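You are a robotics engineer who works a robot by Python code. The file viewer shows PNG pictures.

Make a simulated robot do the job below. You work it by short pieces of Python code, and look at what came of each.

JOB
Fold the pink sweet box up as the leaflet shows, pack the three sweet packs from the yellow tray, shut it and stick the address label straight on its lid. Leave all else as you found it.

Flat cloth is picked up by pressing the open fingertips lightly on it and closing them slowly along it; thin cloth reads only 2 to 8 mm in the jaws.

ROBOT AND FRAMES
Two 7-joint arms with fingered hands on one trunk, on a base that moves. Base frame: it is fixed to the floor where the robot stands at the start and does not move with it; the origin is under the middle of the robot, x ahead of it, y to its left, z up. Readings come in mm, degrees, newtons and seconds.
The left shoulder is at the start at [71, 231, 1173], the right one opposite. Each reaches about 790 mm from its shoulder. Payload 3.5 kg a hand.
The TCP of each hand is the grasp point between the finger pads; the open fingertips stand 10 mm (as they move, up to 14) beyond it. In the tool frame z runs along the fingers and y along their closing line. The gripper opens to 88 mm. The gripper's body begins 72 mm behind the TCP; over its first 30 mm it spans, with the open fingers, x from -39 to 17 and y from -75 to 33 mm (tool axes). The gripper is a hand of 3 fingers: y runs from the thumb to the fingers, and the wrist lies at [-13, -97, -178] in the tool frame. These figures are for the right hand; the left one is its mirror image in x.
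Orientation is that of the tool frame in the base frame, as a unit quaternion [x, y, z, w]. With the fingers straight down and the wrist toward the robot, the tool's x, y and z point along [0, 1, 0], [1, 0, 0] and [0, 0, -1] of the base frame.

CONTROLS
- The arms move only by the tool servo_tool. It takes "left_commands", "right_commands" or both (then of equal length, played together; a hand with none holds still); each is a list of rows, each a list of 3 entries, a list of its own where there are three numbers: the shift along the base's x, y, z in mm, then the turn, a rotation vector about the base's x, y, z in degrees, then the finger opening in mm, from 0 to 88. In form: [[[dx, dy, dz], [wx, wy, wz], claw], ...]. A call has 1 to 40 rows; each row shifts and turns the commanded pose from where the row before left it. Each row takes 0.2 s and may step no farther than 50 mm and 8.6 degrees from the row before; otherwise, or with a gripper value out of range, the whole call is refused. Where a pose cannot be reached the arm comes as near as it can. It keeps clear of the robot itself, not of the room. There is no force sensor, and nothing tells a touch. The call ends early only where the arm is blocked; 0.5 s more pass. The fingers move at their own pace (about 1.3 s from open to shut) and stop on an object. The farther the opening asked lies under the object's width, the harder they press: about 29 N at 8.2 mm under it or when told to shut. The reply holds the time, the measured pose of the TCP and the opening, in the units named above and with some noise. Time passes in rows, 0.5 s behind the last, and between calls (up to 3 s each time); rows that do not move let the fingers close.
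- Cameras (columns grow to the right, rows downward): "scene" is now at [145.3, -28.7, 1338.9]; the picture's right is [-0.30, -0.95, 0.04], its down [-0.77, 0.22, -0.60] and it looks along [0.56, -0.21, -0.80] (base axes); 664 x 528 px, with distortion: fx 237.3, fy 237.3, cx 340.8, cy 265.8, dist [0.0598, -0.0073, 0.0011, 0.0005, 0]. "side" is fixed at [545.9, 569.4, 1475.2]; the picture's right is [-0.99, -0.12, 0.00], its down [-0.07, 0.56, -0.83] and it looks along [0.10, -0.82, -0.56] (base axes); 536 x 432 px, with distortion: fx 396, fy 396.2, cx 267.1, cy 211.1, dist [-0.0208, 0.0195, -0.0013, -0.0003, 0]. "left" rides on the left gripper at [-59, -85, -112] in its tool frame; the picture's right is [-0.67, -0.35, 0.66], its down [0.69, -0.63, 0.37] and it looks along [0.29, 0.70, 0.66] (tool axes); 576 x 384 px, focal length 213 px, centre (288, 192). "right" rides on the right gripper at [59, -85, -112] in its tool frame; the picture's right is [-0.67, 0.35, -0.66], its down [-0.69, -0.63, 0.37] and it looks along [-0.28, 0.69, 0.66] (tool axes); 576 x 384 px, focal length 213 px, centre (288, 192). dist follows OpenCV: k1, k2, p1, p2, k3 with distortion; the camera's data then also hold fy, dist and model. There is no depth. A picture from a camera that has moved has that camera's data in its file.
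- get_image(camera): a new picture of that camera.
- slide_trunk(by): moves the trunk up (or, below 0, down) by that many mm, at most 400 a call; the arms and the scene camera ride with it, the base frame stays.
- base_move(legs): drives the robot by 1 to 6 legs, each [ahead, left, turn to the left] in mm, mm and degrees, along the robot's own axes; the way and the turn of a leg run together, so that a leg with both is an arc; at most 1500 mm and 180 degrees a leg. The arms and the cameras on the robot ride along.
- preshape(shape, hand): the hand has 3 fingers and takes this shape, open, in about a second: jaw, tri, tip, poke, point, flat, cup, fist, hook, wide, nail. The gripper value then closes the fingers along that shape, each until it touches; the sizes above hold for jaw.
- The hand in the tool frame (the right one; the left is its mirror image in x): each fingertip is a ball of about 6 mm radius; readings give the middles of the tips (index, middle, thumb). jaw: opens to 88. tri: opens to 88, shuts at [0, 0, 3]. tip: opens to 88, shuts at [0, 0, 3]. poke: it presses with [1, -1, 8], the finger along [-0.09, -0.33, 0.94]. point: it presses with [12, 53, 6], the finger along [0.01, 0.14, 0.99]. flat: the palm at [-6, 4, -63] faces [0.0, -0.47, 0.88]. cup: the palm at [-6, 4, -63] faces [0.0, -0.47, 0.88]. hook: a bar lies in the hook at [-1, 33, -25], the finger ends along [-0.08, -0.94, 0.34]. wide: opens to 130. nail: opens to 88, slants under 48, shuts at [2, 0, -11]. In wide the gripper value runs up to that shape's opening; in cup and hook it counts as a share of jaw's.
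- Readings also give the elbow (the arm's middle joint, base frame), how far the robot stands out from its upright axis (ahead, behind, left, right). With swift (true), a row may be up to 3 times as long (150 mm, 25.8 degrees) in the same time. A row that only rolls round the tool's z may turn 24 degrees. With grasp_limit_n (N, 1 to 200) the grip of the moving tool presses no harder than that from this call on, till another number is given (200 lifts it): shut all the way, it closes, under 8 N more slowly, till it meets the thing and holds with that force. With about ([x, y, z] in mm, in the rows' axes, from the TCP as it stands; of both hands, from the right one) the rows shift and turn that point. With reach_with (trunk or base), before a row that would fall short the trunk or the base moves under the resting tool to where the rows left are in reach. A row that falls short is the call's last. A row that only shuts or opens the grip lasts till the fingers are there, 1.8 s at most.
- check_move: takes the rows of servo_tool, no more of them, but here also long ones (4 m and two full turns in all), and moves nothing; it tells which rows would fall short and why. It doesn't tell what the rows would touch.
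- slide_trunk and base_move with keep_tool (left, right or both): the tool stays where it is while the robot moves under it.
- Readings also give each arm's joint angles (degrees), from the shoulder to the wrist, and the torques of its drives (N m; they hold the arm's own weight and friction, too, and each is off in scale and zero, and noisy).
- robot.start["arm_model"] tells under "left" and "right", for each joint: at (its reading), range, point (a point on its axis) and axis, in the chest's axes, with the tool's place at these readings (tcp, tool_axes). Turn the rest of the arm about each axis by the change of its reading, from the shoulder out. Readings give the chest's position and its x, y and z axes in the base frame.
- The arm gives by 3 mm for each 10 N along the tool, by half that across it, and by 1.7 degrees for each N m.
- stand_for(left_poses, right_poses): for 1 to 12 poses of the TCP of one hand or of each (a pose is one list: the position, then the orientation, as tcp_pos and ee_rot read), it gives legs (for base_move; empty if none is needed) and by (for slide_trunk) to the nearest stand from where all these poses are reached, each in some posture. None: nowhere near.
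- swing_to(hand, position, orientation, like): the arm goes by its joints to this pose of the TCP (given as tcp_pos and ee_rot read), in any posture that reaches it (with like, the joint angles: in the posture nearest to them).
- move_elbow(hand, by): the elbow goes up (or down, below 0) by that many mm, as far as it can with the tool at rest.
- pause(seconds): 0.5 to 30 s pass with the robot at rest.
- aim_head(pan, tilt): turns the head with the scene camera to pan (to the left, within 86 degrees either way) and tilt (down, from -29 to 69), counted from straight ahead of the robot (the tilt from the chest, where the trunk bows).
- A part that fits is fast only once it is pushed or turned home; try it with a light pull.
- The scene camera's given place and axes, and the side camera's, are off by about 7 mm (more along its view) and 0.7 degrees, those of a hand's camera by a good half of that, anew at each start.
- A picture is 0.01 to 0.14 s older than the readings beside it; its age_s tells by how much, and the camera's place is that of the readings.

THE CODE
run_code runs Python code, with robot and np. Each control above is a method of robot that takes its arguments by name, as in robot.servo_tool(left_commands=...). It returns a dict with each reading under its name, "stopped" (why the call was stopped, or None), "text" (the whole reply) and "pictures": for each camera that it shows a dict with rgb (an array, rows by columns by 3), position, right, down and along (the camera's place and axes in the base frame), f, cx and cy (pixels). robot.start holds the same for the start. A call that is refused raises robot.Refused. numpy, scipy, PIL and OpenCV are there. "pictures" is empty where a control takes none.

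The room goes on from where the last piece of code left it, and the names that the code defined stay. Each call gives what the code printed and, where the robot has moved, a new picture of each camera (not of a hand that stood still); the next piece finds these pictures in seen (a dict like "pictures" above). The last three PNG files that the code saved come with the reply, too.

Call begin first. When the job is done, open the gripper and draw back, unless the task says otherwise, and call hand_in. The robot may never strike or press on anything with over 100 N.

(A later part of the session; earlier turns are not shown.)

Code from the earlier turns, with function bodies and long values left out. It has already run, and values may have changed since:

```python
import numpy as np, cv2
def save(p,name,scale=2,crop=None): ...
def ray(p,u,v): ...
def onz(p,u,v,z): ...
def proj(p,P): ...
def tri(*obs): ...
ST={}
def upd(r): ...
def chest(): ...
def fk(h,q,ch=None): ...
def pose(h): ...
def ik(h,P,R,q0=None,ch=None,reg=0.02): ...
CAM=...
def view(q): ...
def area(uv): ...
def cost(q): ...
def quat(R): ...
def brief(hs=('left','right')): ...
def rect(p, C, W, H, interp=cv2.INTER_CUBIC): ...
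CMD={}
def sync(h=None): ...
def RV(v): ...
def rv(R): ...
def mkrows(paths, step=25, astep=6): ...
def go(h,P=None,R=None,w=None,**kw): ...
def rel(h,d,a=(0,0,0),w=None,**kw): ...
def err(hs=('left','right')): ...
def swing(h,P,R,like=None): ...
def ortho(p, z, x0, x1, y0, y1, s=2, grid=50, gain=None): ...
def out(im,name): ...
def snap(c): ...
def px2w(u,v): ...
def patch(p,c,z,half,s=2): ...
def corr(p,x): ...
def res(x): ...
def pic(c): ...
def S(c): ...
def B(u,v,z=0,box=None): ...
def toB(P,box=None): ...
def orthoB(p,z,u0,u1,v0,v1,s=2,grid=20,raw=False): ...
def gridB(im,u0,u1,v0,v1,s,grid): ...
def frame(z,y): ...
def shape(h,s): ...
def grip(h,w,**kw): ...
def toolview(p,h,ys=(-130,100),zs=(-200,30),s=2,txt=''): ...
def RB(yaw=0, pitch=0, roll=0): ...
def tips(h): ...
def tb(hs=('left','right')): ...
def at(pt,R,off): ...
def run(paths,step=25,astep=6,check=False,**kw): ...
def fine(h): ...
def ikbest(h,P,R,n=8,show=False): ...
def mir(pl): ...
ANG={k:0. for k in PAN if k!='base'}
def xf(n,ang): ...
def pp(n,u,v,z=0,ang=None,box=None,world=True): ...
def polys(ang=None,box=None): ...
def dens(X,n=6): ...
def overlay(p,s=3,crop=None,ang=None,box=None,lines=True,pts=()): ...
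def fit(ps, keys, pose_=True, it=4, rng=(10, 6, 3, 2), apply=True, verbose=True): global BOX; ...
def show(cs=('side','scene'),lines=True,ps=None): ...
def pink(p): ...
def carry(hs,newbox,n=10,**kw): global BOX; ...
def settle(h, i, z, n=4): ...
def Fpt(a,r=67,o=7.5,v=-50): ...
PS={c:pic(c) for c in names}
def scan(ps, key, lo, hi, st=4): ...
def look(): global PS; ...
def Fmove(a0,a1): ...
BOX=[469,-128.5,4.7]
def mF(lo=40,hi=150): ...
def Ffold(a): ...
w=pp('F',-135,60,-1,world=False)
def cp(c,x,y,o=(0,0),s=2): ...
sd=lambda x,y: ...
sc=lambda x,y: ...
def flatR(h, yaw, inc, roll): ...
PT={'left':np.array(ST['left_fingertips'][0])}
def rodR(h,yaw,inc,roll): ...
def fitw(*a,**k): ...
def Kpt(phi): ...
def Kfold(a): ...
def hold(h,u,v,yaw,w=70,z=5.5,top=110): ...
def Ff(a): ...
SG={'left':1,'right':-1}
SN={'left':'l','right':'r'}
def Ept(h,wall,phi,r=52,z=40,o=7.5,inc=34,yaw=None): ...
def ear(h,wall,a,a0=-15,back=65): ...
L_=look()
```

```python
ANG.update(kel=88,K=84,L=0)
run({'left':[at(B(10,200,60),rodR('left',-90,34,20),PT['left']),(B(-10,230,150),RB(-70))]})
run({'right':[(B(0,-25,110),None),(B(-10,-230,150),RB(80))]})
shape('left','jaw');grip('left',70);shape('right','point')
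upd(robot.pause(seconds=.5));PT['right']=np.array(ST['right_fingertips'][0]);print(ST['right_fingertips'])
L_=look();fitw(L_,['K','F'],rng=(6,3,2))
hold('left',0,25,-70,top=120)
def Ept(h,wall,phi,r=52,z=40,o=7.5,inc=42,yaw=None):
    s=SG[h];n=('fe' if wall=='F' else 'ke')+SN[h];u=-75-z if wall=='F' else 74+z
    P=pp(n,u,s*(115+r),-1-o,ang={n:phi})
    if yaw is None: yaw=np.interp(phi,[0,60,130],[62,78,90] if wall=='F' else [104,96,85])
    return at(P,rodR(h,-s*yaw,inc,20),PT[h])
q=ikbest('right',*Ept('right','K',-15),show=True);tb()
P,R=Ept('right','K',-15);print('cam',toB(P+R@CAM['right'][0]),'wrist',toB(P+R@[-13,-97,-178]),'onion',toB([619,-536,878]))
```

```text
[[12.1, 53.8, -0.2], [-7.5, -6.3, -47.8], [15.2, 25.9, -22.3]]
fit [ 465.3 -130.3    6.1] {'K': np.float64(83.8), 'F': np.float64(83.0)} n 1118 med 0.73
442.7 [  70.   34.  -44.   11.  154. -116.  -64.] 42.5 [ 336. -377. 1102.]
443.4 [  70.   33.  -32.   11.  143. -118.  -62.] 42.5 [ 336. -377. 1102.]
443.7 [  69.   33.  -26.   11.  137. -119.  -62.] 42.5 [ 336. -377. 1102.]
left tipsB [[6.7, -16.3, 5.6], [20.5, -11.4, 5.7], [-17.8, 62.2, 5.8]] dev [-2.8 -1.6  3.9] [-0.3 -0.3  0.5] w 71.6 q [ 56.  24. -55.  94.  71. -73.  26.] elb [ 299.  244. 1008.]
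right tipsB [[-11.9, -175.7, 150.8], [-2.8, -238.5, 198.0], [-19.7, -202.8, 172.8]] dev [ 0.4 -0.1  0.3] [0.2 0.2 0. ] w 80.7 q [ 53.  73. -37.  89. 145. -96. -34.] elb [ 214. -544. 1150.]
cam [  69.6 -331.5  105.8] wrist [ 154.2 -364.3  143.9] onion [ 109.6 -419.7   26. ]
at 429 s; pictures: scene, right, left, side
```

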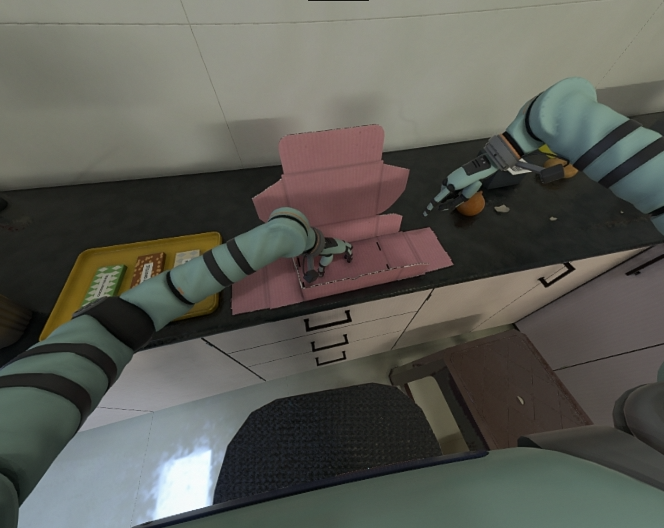

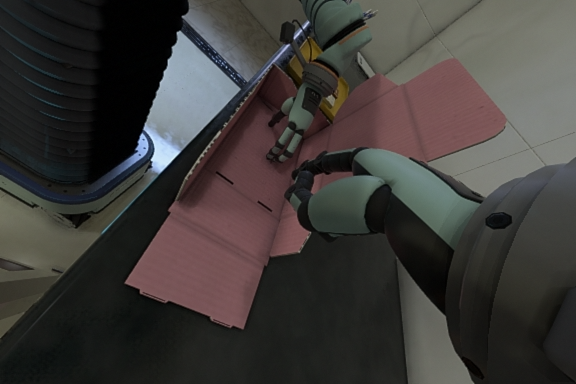

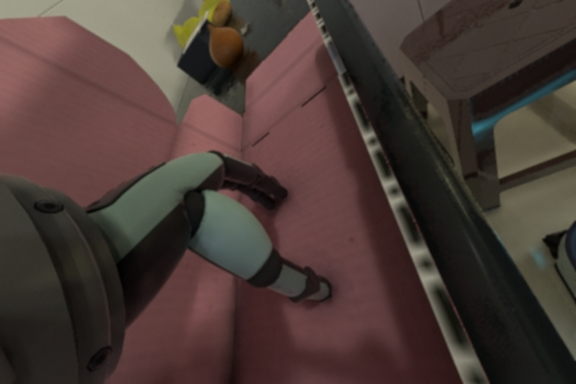

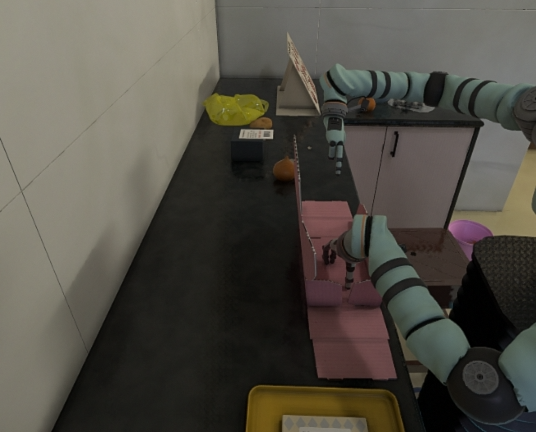

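```python
rel('left',[0,0,20],step=8)
r=upd(robot.base_move(legs=[[25,0,5]],keep_tool='both'));sync();print(ST['robot x, y, heading'])
upd(robot.aim_head(pan=-12,tilt=50))
L_=look();fitw(L_,['K','F'],rng=(6,3,2))
hold('left',0,25,-70,top=30)
def Ept(h,wall,phi,r=52,z=40,o=7.5,inc=42,yaw=None):
    s=SG[h];n=('fe' if wall=='F' else 'ke')+SN[h];u=-75-z if wall=='F' else 74+z
    P=pp(n,u,s*(115+r),-1-o,ang={n:phi})
    if yaw is None: yaw=np.interp(phi,[0,60,130],[65,78,90] if wall=='F' else [92,92,85])
    return at(P,rodR(h,-s*yaw,inc,20),PT[h])
q=ikbest('right',*Ept('right','K',-15),show=True)
run({'right':[at(B(-100,-200,130),rodR('right',70,42,20),PT['right'])]})
ear('right','F',129)
```

```text
[22.0, -48.6, 4.8]
fit [ 467.7 -130.6    6.1] {'K': np.float64(84.5), 'F': np.float64(83.2)} n 943 med 0.71
8.9 [  57.   41.  -16.   24.  142. -122.  -48.] 0.2 [ 350. -407. 1067.]
8.9 [  57.   40.  -13.   24.  139. -123.  -48.] 0.2 [ 350. -405. 1066.]
10.0 [  56.   40.  -12.   24.  139. -123.  -47.] 0.3 [ 350. -406. 1065.]
right tipsB [[-32.6, -89.4, 43.1], [-26.3, -163.6, 63.3], [-41.4, -119.8, 55.9]] dev [ 1.7  0.8 -0. ] [-0.2 -0.3 -0.2] w 80.7 q [ 20.  63. -23.  97. 141. -78. -40.] elb [ 202. -535. 1036.]
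at 446 s; pictures: scene, right, left, side, a.png, b.png, c.png
```

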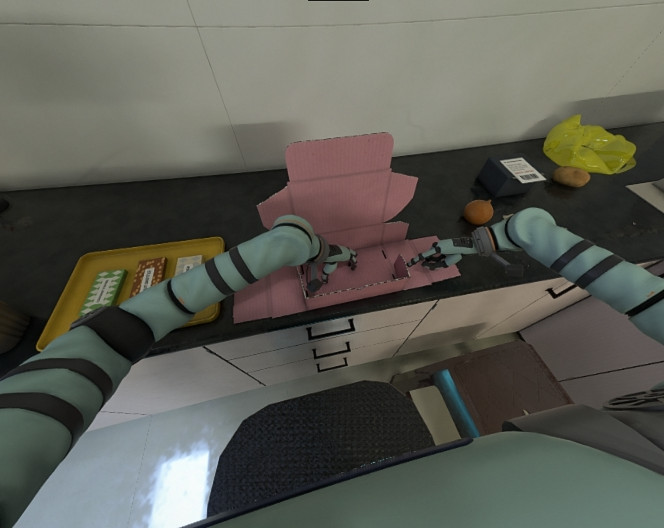

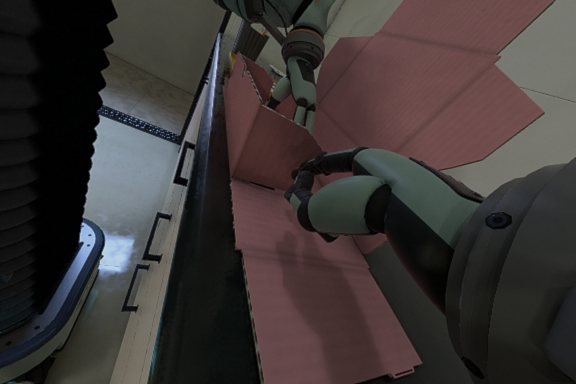

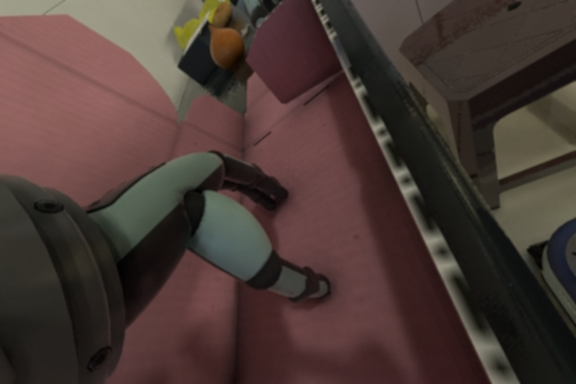

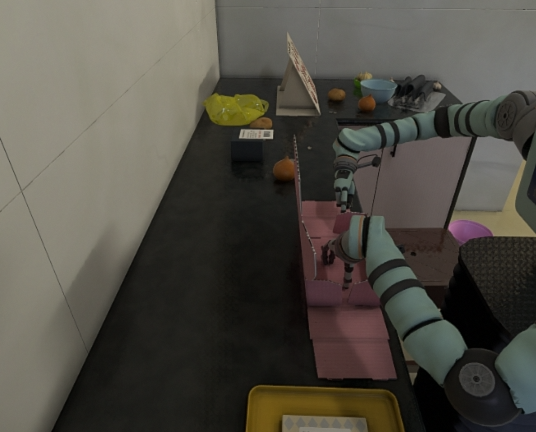

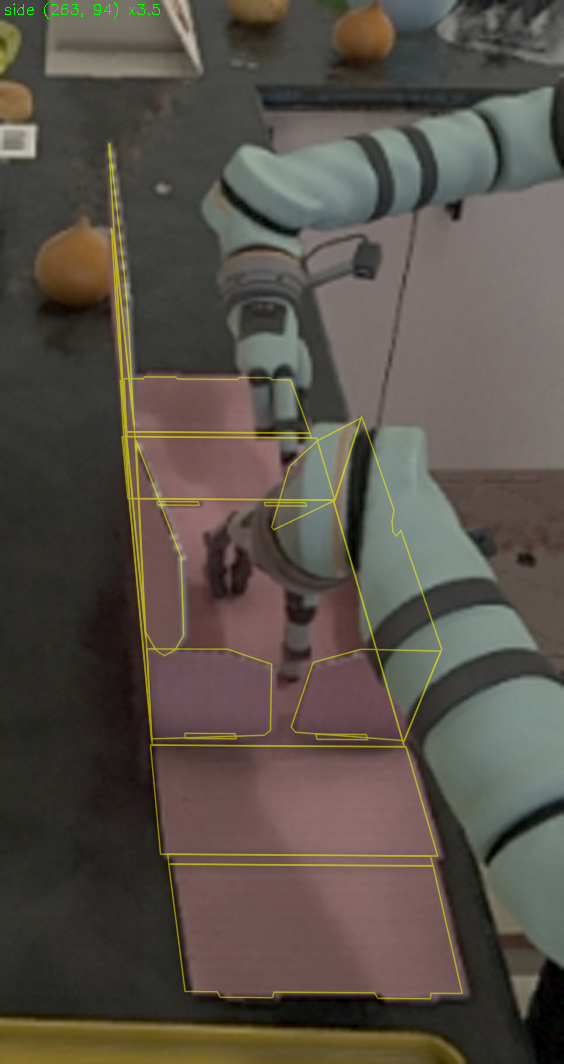

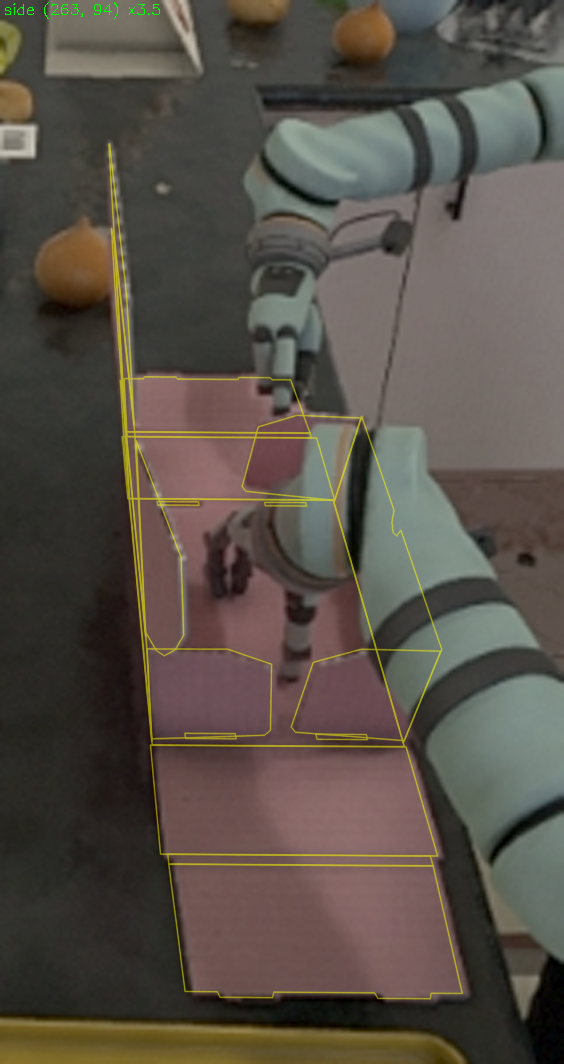

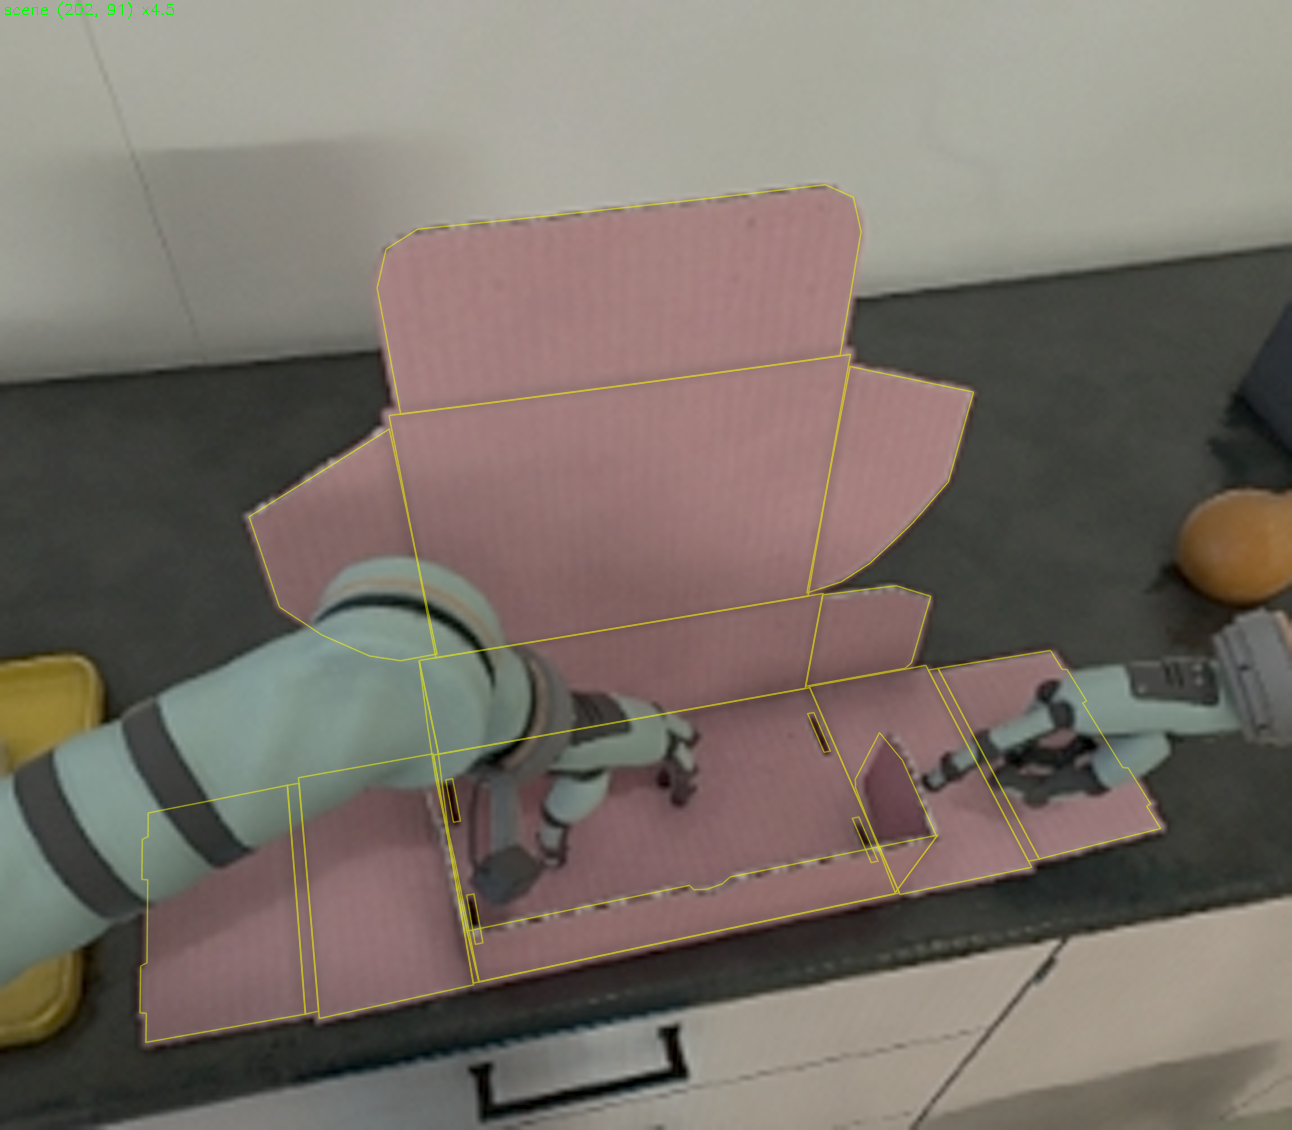

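```python
ear('right','F',132,a0=62)
Rq=rodR('right',90,42,20)
run({'right':[at(B(-10,-205,55),Rq,PT['right']),at(B(60,-210,55),Rq,PT['right']),at(B(100,-200,48),Rq,PT['right'])]});tb()
ear('right','K',131,a0=-12)
out(overlay(PS['left'],2),'a.png')
```

```text
right tipsB [[-35.7, -85.5, 43.6], [-28.7, -160.9, 63.6], [-43.8, -117.0, 56.6]] dev [0.5 1.6 0.6] [ 0.3 -0.1 -0.4] w 80.6 q [ 20.  63. -23.  97. 141. -78. -40.] elb [ 200. -534. 1038.]
left tipsB [[9.4, -13.6, 6.1], [22.8, -9.5, 6.6], [-13.6, 62.6, 6.3]] dev [0.1 0.3 4.2] [-0.4 -0.1  0. ] w 67.8 q [ 57.  20. -57.  94.  71. -74.  26.] elb [ 302.  245. 1009.]
right tipsB [[100.3, -198.6, 44.8], [108.1, -273.6, 65.0], [93.0, -229.7, 57.9]] dev [ 1.1  3.  -2.2] [ 0.2 -0.4 -0.4] w 80.6 q [  66.   40.   16.    5.  110. -129.  -54.] elb [ 373. -406. 1110.]
STOPPED None ['right hand out of reach, approached as far as the arm can', "right joints allow a turn about the tool's z of"]
Traceback (most recent call last):
  File "code60", line 5, in <module>
    ear('right','K',131,a0=-12)
    ~~~^^^^^^^^^^^^^^^^^^^^^^^^
  File "code55", line 10, in ear
    run({h:[Ept(h,wall,x) for x in np.arange(a0+7,a,7)]+[Ept(h,wall,a)]},step=8);tb((h,))
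    ~~~^^^^^^^^^^^^^^^^^^^^^^^^^^^^^^^^^^^^^^^^^^^^^^^^^^^^^^^^^^^^^^^^^^^^^^^^^
  File "code16", line 15, in run
    raise RuntimeError('move fell short')
RuntimeError: move fell short
at 458 s; pictures: scene, right, side, a.png, b.png, c.png
```

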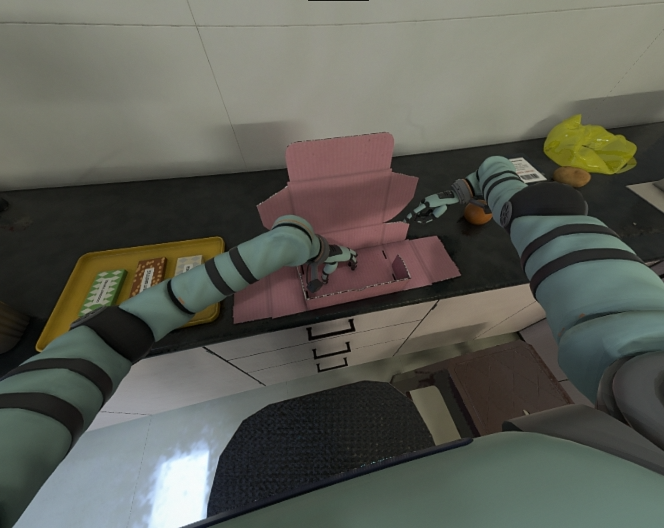

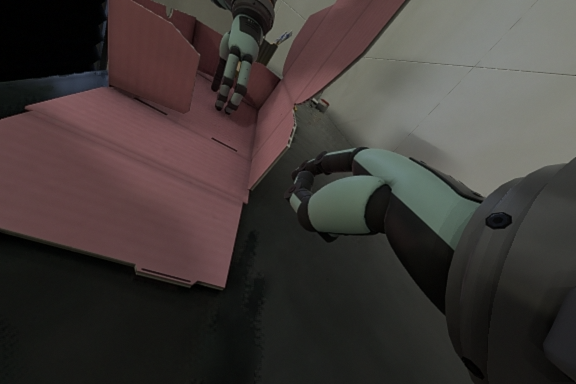

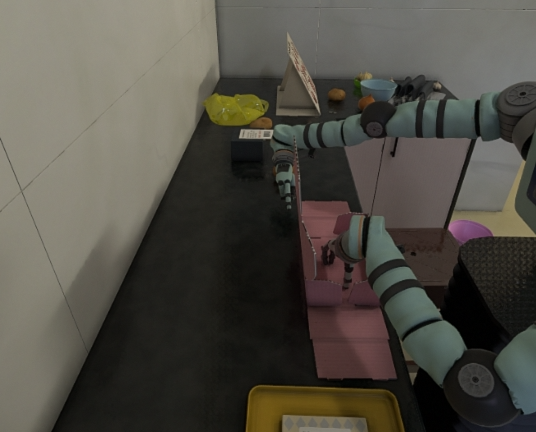

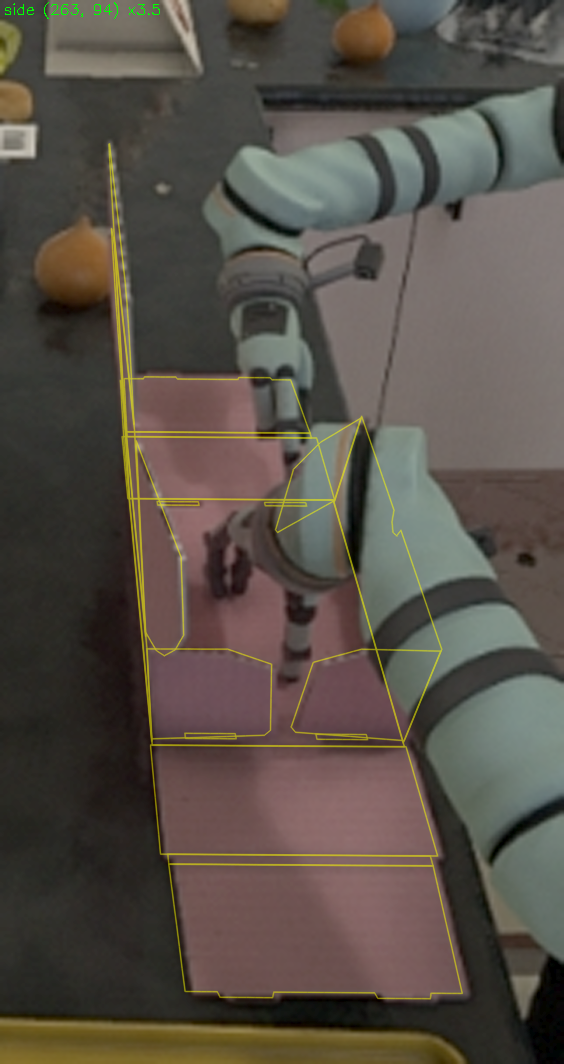

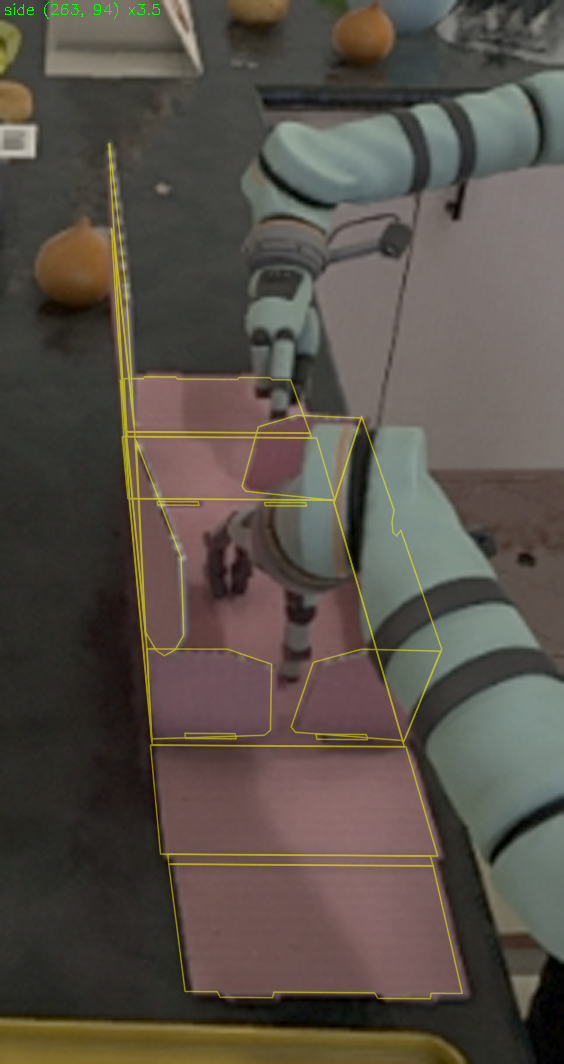

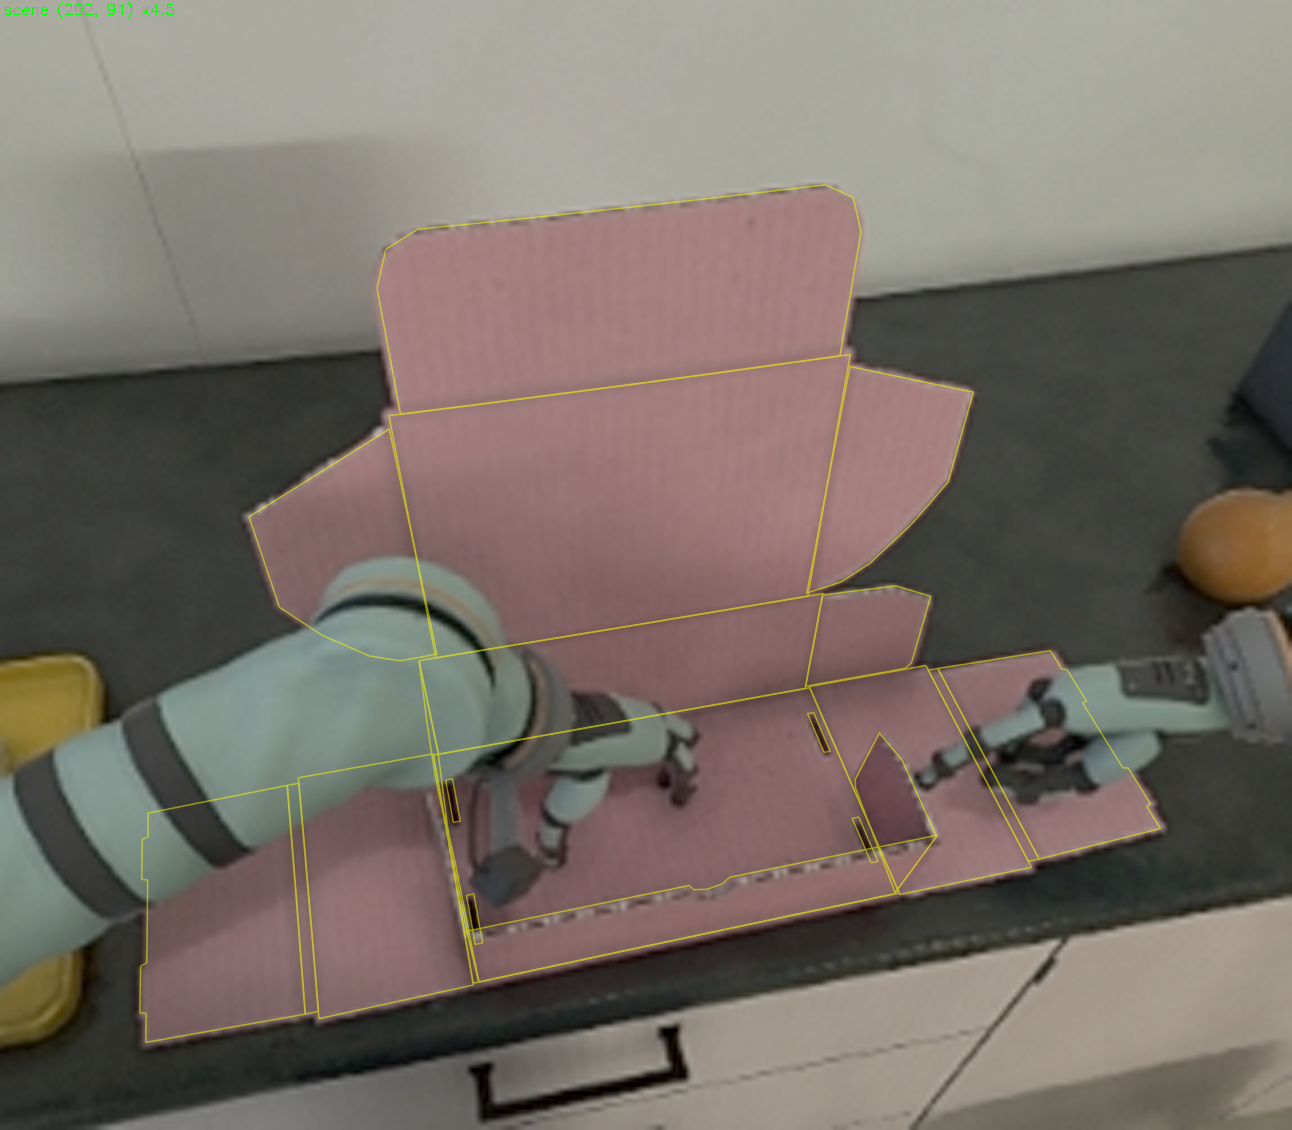

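```python
tb()
rel('left',[0,0,15],step=8)
r=upd(robot.slide_trunk(by=-35,keep_tool='both'));sync();print(r['stopped']);tb()
hold('left',0,25,-70,top=30)
run({'right':[Ept('right','K',x) for x in np.arange(-10,131,10)]},check=True)
```

```text
left tipsB [[9.2, -13.8, 6.1], [22.7, -9.7, 6.6], [-13.7, 62.4, 6.3]] dev [-0.   0.1  4.2] [-0.4 -0.2  0. ] w 67.8 q [ 57.  20. -57.  94.  71. -74.  26.] elb [ 302.  245. 1009.]
right tipsB [[99.5, -183.3, 39.7], [109.4, -258.2, 59.5], [93.1, -214.7, 52.7]] dev [0. 0. 0.] [0. 0. 0.] w 80.6 q [  67.   39.   15.    2.  109. -127.  -57.] elb [ 378. -393. 1116.]
None
left tipsB [[9.5, -14.3, 15.6], [21.9, -9.0, 15.6], [-14.2, 65.2, 16.4]] dev [0. 0. 0.] [0. 0. 0.] w 70.5 q [ 59.  20. -57.  96.  73. -76.  28.] elb [ 308.  247. 1011.]
right tipsB [[102.1, -186.4, 40.0], [112.1, -261.3, 59.6], [95.7, -217.8, 52.9]] dev [0. 0. 0.] [0. 0. 0.] w 80.6 q [  68.   39.   17.    1.  107. -128.  -56.] elb [ 377. -399. 1116.]
15 right hand would fall short: row 1, 2, 3, 4, 5, 6, 7, 8, 9, 10, 11, 12, 13, 14 (row 1: joint 4 at its end (1 is at the shoulder); short by 20.0 mm and 1.0 degrees; another posture of the arm reaches the last pose; with reach_with the robot looks for a place from which the rows are in reach)
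right fingertips at the last pose, as now bent (base frame): [[508.0, -214.0, 894.0], [518.0, -288.0, 914.0], [501.0, -245.0, 907.0]]
at 462 s; pictures: scene, side
```

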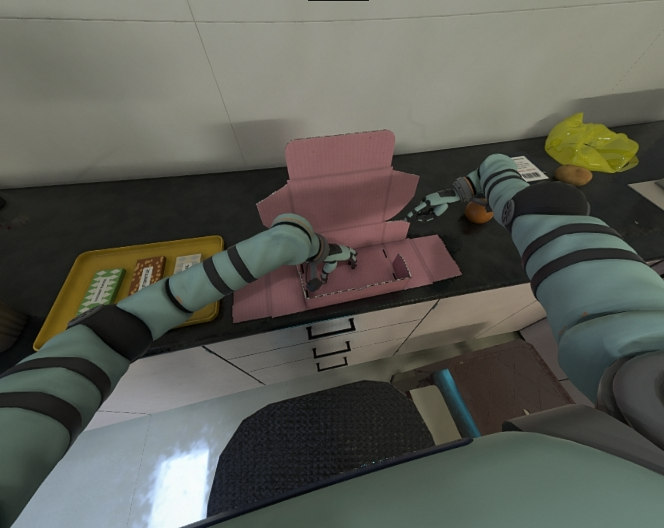

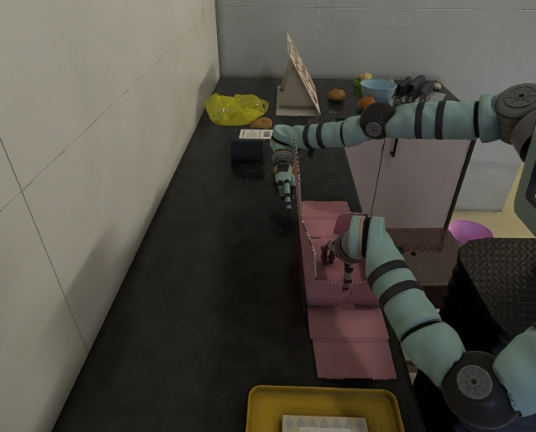

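```python
brief()
q0=np.array(ST['right_joint angles']);P,R=at(B(95,-215,75),rodR('right',78,42,20),PT['right'])
q1,e=ik('right',P,R,q0=[52,48,0,45,125,-115,-48]);print(q1,e)
for t in np.linspace(0,1,7):
    p,r_,pts=fk('right',q0+(q1-q0)*t);print(toB(p+r_@PT['right']),toB(p+r_@CAM['right'][0]),pts[3])
```

```text
left [ 464.3 -104.7  862.3] [0.974, 0.226, 0.001, 0.005] w 69.8 q [57.5, 19.9, -57.2, 94.8, 71.3, -74.0, 26.2] elb [305.3, 246.9, 1004.8]
right [ 588.1 -353.1  872.6] [0.076, 0.974, 0.178, -0.119] w 80.6 q [67.4, 38.9, 17.5, 2.1, 107.3, -128.6, -55.5] elb [377.9, -396.4, 1111.6]
t 461.5 stopped None chest [28.8, -51.1, 1176.3] [0.9901, 0.085, -0.1121] base [21.9, -48.6, 4.8]
[  40.4   48.    -0.    51.4  137.2 -114.6  -31.1] 0.0050709644619239885
[  98.5 -181.4   44.3] [  33.2 -339.6  112.5] [ 376.2 -395.6 1112. ]
[ 111.4 -206.8   45.9] [  30.4 -356.1  117.3] [ 365.3 -408.3 1095.5]
[ 118.9 -225.4   50.5] [  26.5 -367.2  123.3] [ 352.9 -420.9 1080.1]
[ 121.2 -235.7   56.8] [  21.3 -372.4  129.7] [ 339.1 -433.1 1065.9]
[ 118.2 -237.2   63.7] [  14.7 -371.6  135.7] [ 324.1 -445.  1053.1]
[ 109.6 -230.    70. ] [   6.  -365.   140.7] [ 307.9 -456.5 1041.7]
[  95. -215.   75.] [  -5.1 -353.3  144.3] [ 290.7 -467.6 1031.8]
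at 462 s; pictures: none, as the robot has not moved
```

```python
swing('right',P,R,q1);tb(('right',))
rel('left',[0,0,15],step=8)
r=upd(robot.slide_trunk(by=-30,keep_tool='both'));sync();print(r['stopped'],ST['chest position'])
hold('left',0,25,-70,top=30)
def Ept(h,wall,phi,r=52,z=40,o=7.5,inc=42,yaw=None):
    s=SG[h];n=('fe' if wall=='F' else 'ke')+SN[h];u=-75-z if wall=='F' else 74+z
    P=pp(n,u,s*(115+r),-1-o,ang={n:phi})
    if yaw is None: yaw=np.interp(phi,[0,60,130],[65,78,90] if wall=='F' else [83,88,85])
    return at(P,rodR(h,-s*yaw,inc,20),PT[h])
run({'right':[at(B(98,-200,45),rodR('right',81,42,20),PT['right'])]});tb(('right',))
ear('right','K',132,a0=-12)
out(overlay(PS['left'],2),'a.png')
```

```text
right tipsB [[92.6, -215.5, 74.0], [85.7, -290.5, 94.5], [79.5, -244.5, 87.3]] dev [-0.9  0.7  0.3] [-0.1  0.1  0.2] w 80.6 q [  39.   48.    1.   54.  137. -115.  -29.] elb [ 286. -470. 1030.]
None [40.4, -50.4, 1144.1]
right tipsB [[98.4, -203.7, 42.9], [95.1, -278.9, 63.4], [86.6, -233.3, 56.2]] dev [ 1.6 -2.4 -0.8] [-0.2  0.2 -0. ] w 80.6 q [  41.   49.   -1.   55.  139. -115.  -29.] elb [ 298. -469.  994.]
right tipsB [[34.8, -85.1, 43.6], [35.2, -160.1, 63.6], [23.6, -115.2, 56.6]] dev [0.1 2.6 1.6] [ 0.2 -0.1  0.1] w 0.0 q [  27.   44.   -2.   90.  131. -102.  -18.] elb [ 242. -467.  944.]
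at 478 s; pictures: scene, right, side, b.png, c.png, a.png
```

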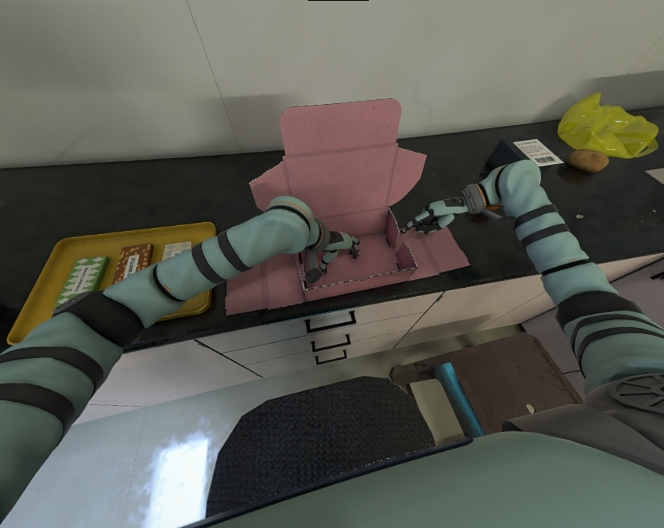

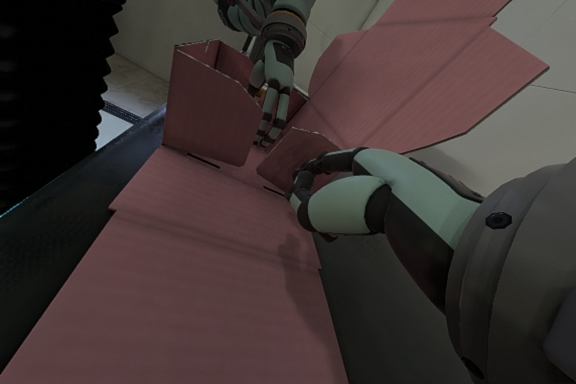

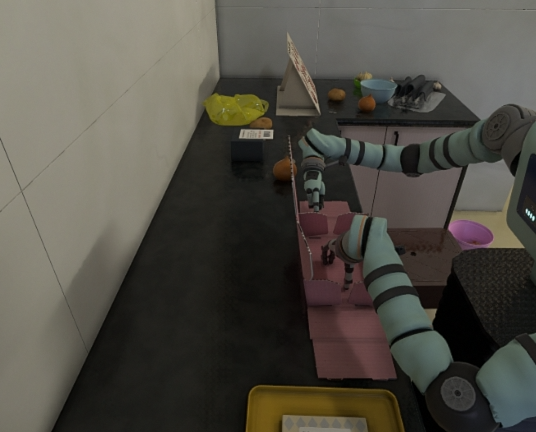

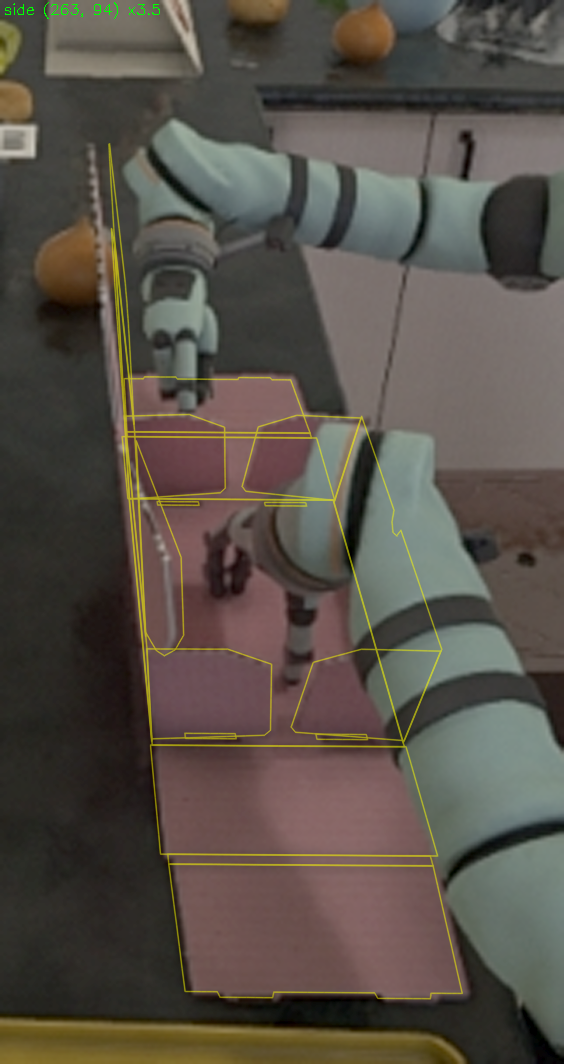

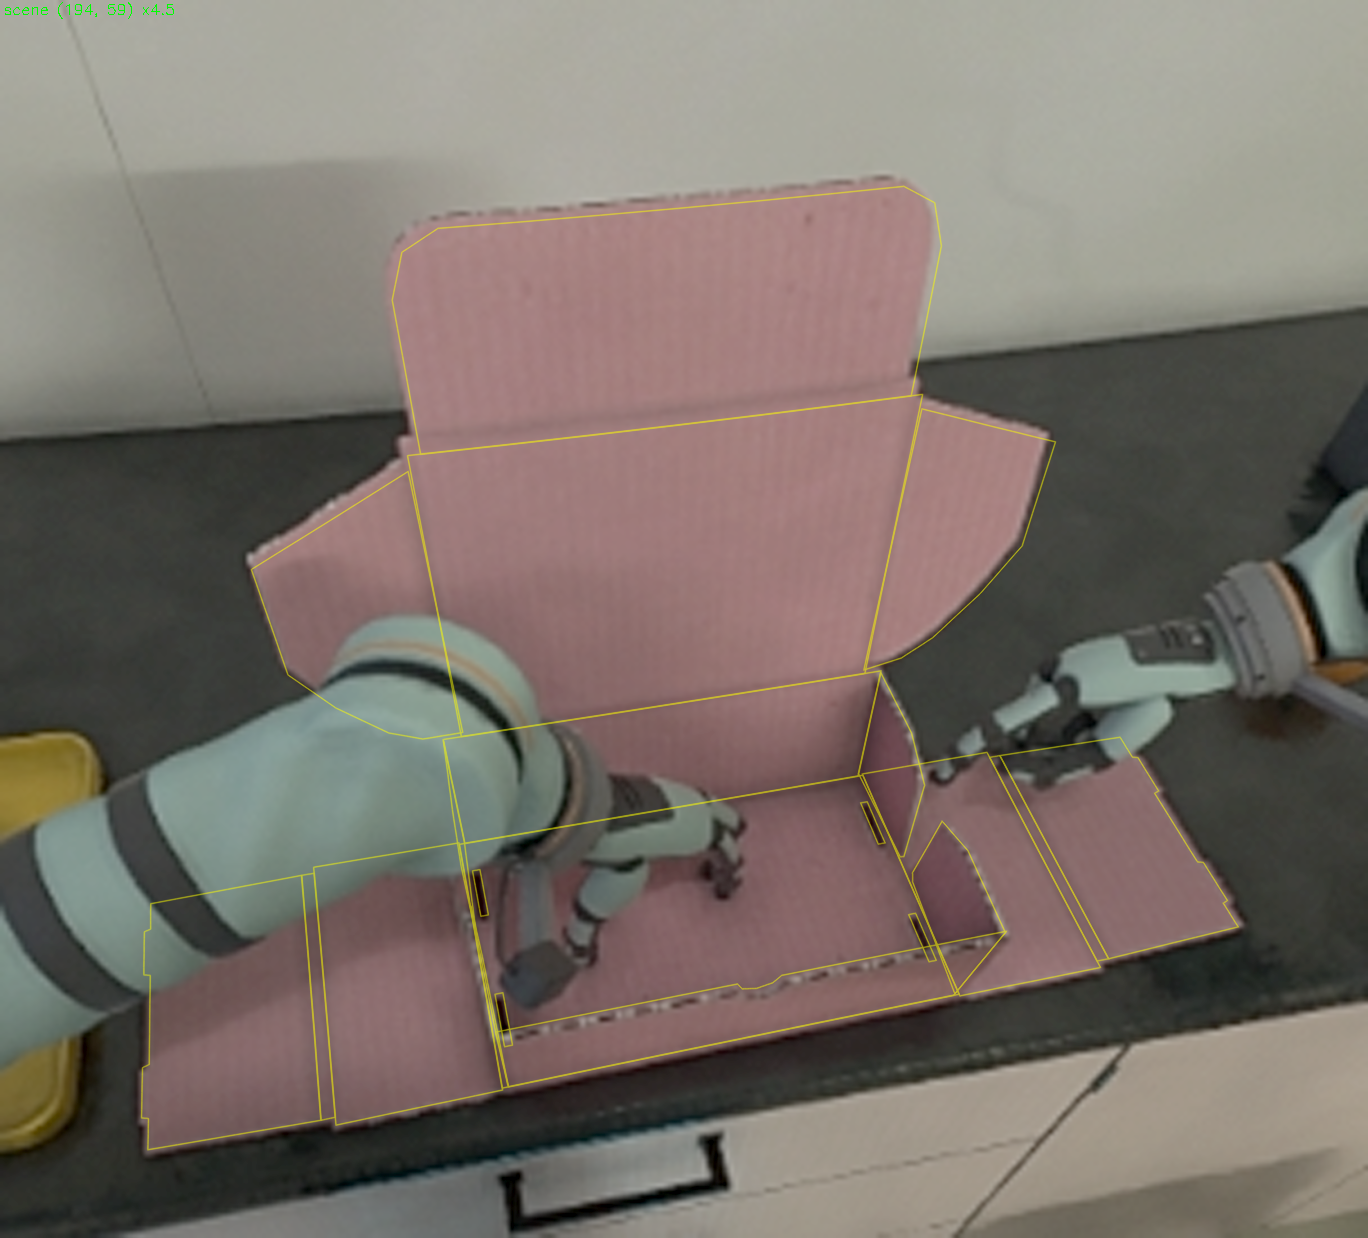

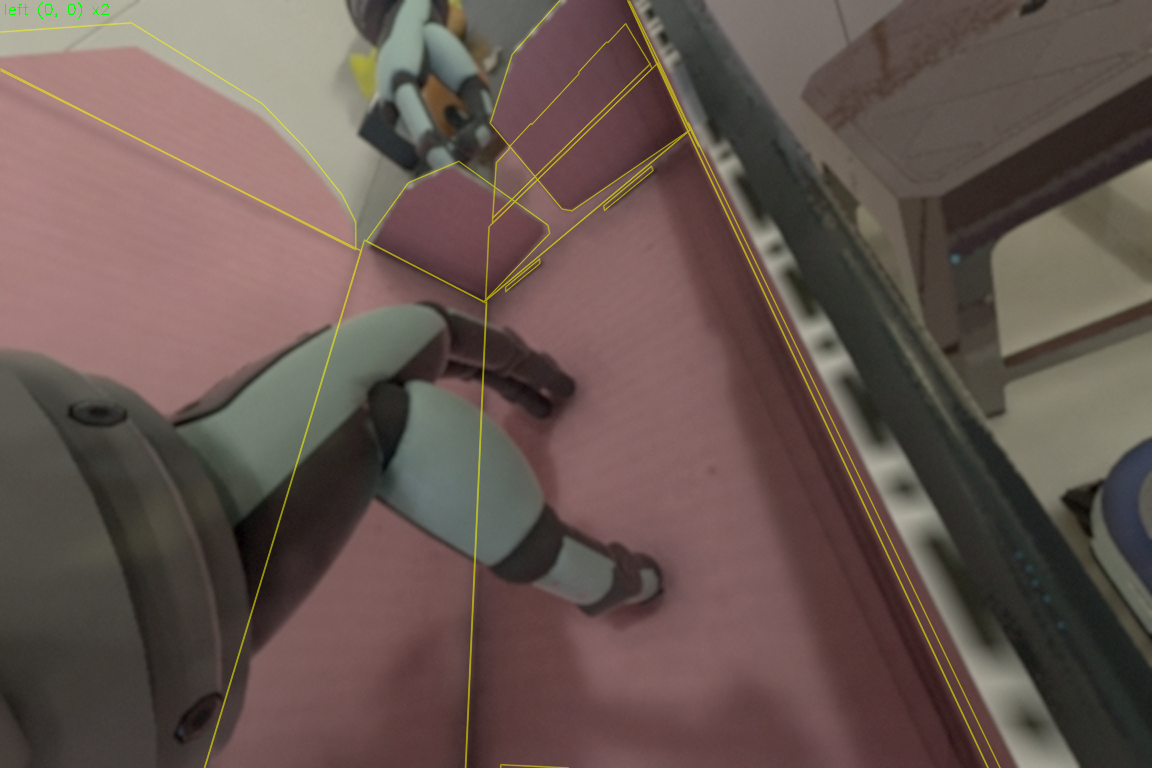

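```python
ANG.update(ker=90,fer=89,K=82,F=81.5)
Rq=rodR('right',85,35,20)
run({'right':[at(B(20,-200,70),rodR('right',88,42,20),PT['right']),at(B(-20,-300,110),Rq,PT['right'])]})
run({'left':[(B(0,25,120),None)]})
r=upd(robot.base_move(legs=[[-50,0,0]],keep_tool='both'));sync();print(ST['robot x, y, heading'])
L_=look();fitw(L_,['K','F','L'],rng=(6,3,2))
w=pp('F',-133,-55,-1,world=False);print(w)
q=ikbest('left',B(w[0],-55,w[2]),RB(0,-6),show=True)
P,R=at(B(-25,-245,14),rodR('right',80,32,20),PT['right']);q2=ikbest('right',P,R,show=True);print('cam',toB(P+R@CAM['right'][0]),'wrist',toB(P+R@[-13,-97,-178]))
show(('right','scene'),ps=PS)
```

```text
STOPPED None ['right hand out of reach, approached as far as the arm can', "right joints allow a turn about the tool's z of"]
Traceback (most recent call last):
  File "code64", line 4, in <module>
    run({'right':[at(B(20,-200,70),rodR('right',88,42,20),PT['right']),at(B(-20,-300,110),Rq,PT['right'])]})
    ~~~^^^^^^^^^^^^^^^^^^^^^^^^^^^^^^^^^^^^^^^^^^^^^^^^^^^^^^^^^^^^^^^^^^^^^^^^^^^^^^^^^^^^^^^^^^^^^^^^^^^^^
  File "code16", line 15, in run
    raise RuntimeError('move fell short')
RuntimeError: move fell short
at 480 s; pictures: scene, right, left, side
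```

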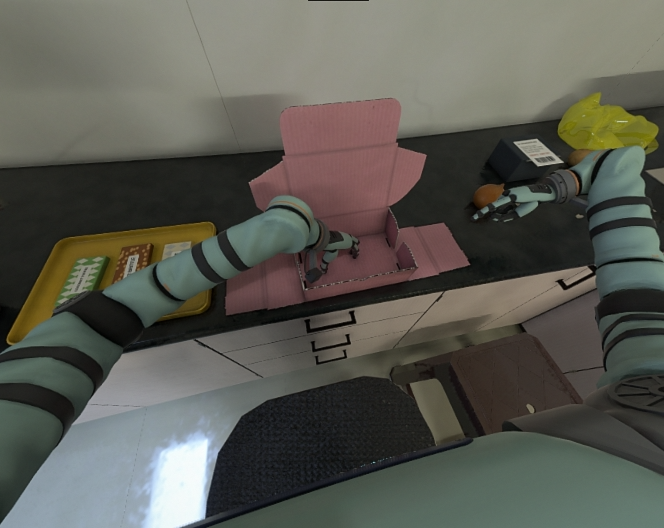

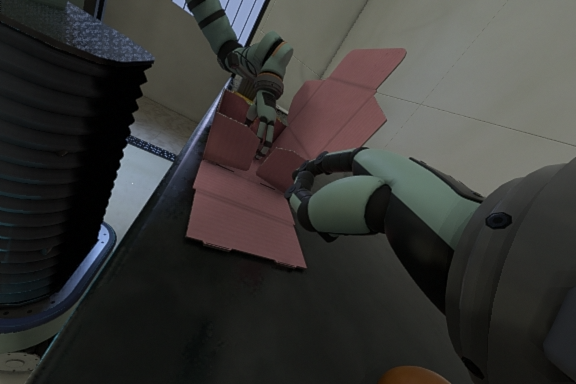

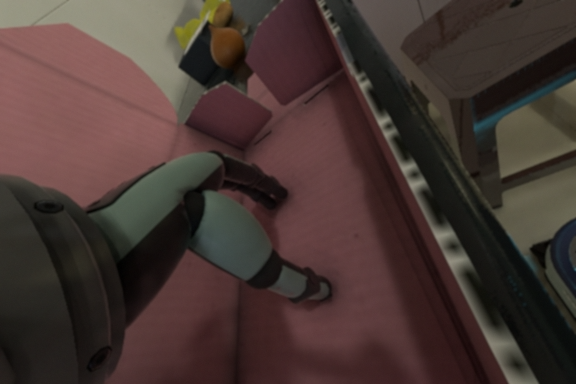

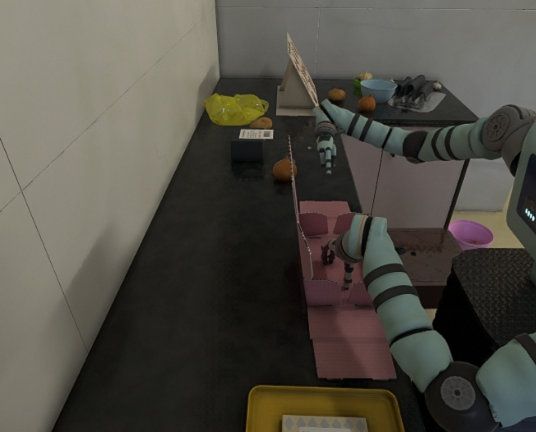

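```python
tb()
for yaw,roll in ((80,20),(60,20),(45,20),(45,0)):
    P,R=at(B(-40,-250,14),rodR('right',yaw,32,roll),PT['right']);print(yaw,roll,'cam',toB(P+R@CAM['right'][0]),'wrist',toB(P+R@[-13,-97,-178]));q2=ikbest('right',P,R,show=True)
w=pp('F',-133,-55,-1,world=False);print(w)
q=ikbest('left',B(w[0],-55,w[2]),RB(0,-6),show=True)
```

```text
left tipsB [[9.2, -15.0, 6.7], [22.0, -11.0, 8.2], [-14.0, 64.3, 7.9]] dev [-0.2 -0.2  4.7] [-0.3 -0.7  0.2] w 70.7 q [ 62.  21. -56. 100.  74. -79.  32.] elb [322. 250. 984.]
right tipsB [[-9.3, -271.5, 97.7], [-7.7, -348.0, 111.1], [-20.1, -302.8, 107.9]] dev [0. 0. 0.] [0. 0. 0.] w 80.8 q [  26.   55.   16.   66.  164. -140.  -12.] elb [ 231. -516.  990.]
80 20 cam [-136.9 -401.3   55.2] wrist [ -74.  -471.3   83.5]
28.8 [  12.   53.   10.   70.  157. -116.  -37.] 0.0 [ 172. -519.  963.]
29.1 [  12.   53.   10.   70.  157. -116.  -37.] 0.0 [ 172. -518.  962.]
29.1 [  11.   56.    6.   70.  159. -112.  -41.] 0.1 [ 171. -527.  974.]
60 20 cam [-182.8 -359.    55.2] wrist [-147.6 -446.4   83.5]
1.3 [ 35.  97. -79.  91.   5.  63.  42.] 0.1 [ 188. -573. 1159.]
13.5 [  -2.   40.   27.   90.  138. -100.  -29.] 0.0 [  99. -491.  918.]
13.6 [ -5.  47.  21.  89. 141. -91. -36.] 0.0 [  91. -513.  941.]
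45 20 cam [-206.1 -318.3   55.2] wrist [-194.8 -411.8   83.5]
0.8 [ 16. 102. -63. 104.  31.  48.  31.] 0.1 [ 160. -578. 1175.]
1.1 [ 26. 102. -74. 105.  33.  49.  29.] 0.1 [ 167. -576. 1180.]
12.2 [-14.  41.  25. 103. 128. -72. -33.] 0.0 [  37. -497.  932.]
45 0 cam [-198.1 -341.7   37.8] wrist [-178.6 -424.1   88.1]
0.9 [ 18. 101. -63. 100.  22.  51.  19.] 0.1 [ 164. -578. 1171.]
1.2 [ 27. 101. -73. 101.  24.  52.  17.] 0.1 [ 170. -576. 1175.]
12.9 [-10.  41.  26.  99. 131. -80. -50.] 0.0 [  58. -496.  926.]
[-83.6 -55.   56.4]
4.4 [ 107.    1.  -86.   92.   98. -107.  151.] 0.1 [ 362.   84. 1167.]
4.4 [ 106.    1.  -86.   92.   98. -108.  151.] 0.1 [ 362.   84. 1165.]
7.4 [  99.    0.  -80.   92.   96. -117.  152.] 0.0 [ 363.   91. 1131.]
at 480 s; pictures: none, as the robot has not moved
```

```python
Rq=rodR('right',60,32,20)
run({'right':[at(B(-60,-290,90),Rq,PT['right'])]})
run({'left':[(B(0,25,125),None),(B(-84,-50,125),RB(0,-6),40)]});fine('left')
L_=look();fitw(L_,['K','F','L'],rng=(6,3,2))
w=pp('F',-133,-50,-1,world=False);print(w)
go('left',B(w[0]+1,-50,w[2]),RB(0,ANG['F']-90),step=12)
grip('left',0,grasp_limit_n=15)
Pp,Rp=CMD['left'][0].copy(),CMD['left'][1].copy()
eu,ev=RV([0,0,BOX[2]])[:,0],RV([0,0,BOX[2]])[:,1]
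go('left',Pp+[0,0,32],RV(-6*eu+3*ev)@Rp,step=5);tb()
L_=look();show(('right','side','scene'),ps=PS)
```

```text
fit [ 465.3 -128.5    6.2] {'K': np.float64(78.5), 'F': np.float64(80.6), 'L': np.float64(4.8)} n 923 med 0.58
[-84.5 -50.   56.2]
left tipsB [[-80.5, -56.0, 86.9], [-81.2, -40.1, 84.4], [-91.3, -51.4, 88.0]] dev [-1.2 -0.3  0.6] [ 0.2 -0.4 -0.2] w 2.2 q [  96.    7.  -73.   99.   98. -116.  151.] elb [ 374.  121. 1133.]
right tipsB [[-57.6, -294.7, 86.4], [-90.6, -364.7, 93.5], [-81.5, -318.7, 94.0]] dev [ 1.  -0.8 -2.1] [-0.   0.1 -0.2] w 80.8 q [   2.   40.   43.   93.  146. -120.   -9.] elb [ 115. -493.  922.]
at 491 s; pictures: scene, right, left, side, a.png, b.png, c.png
```

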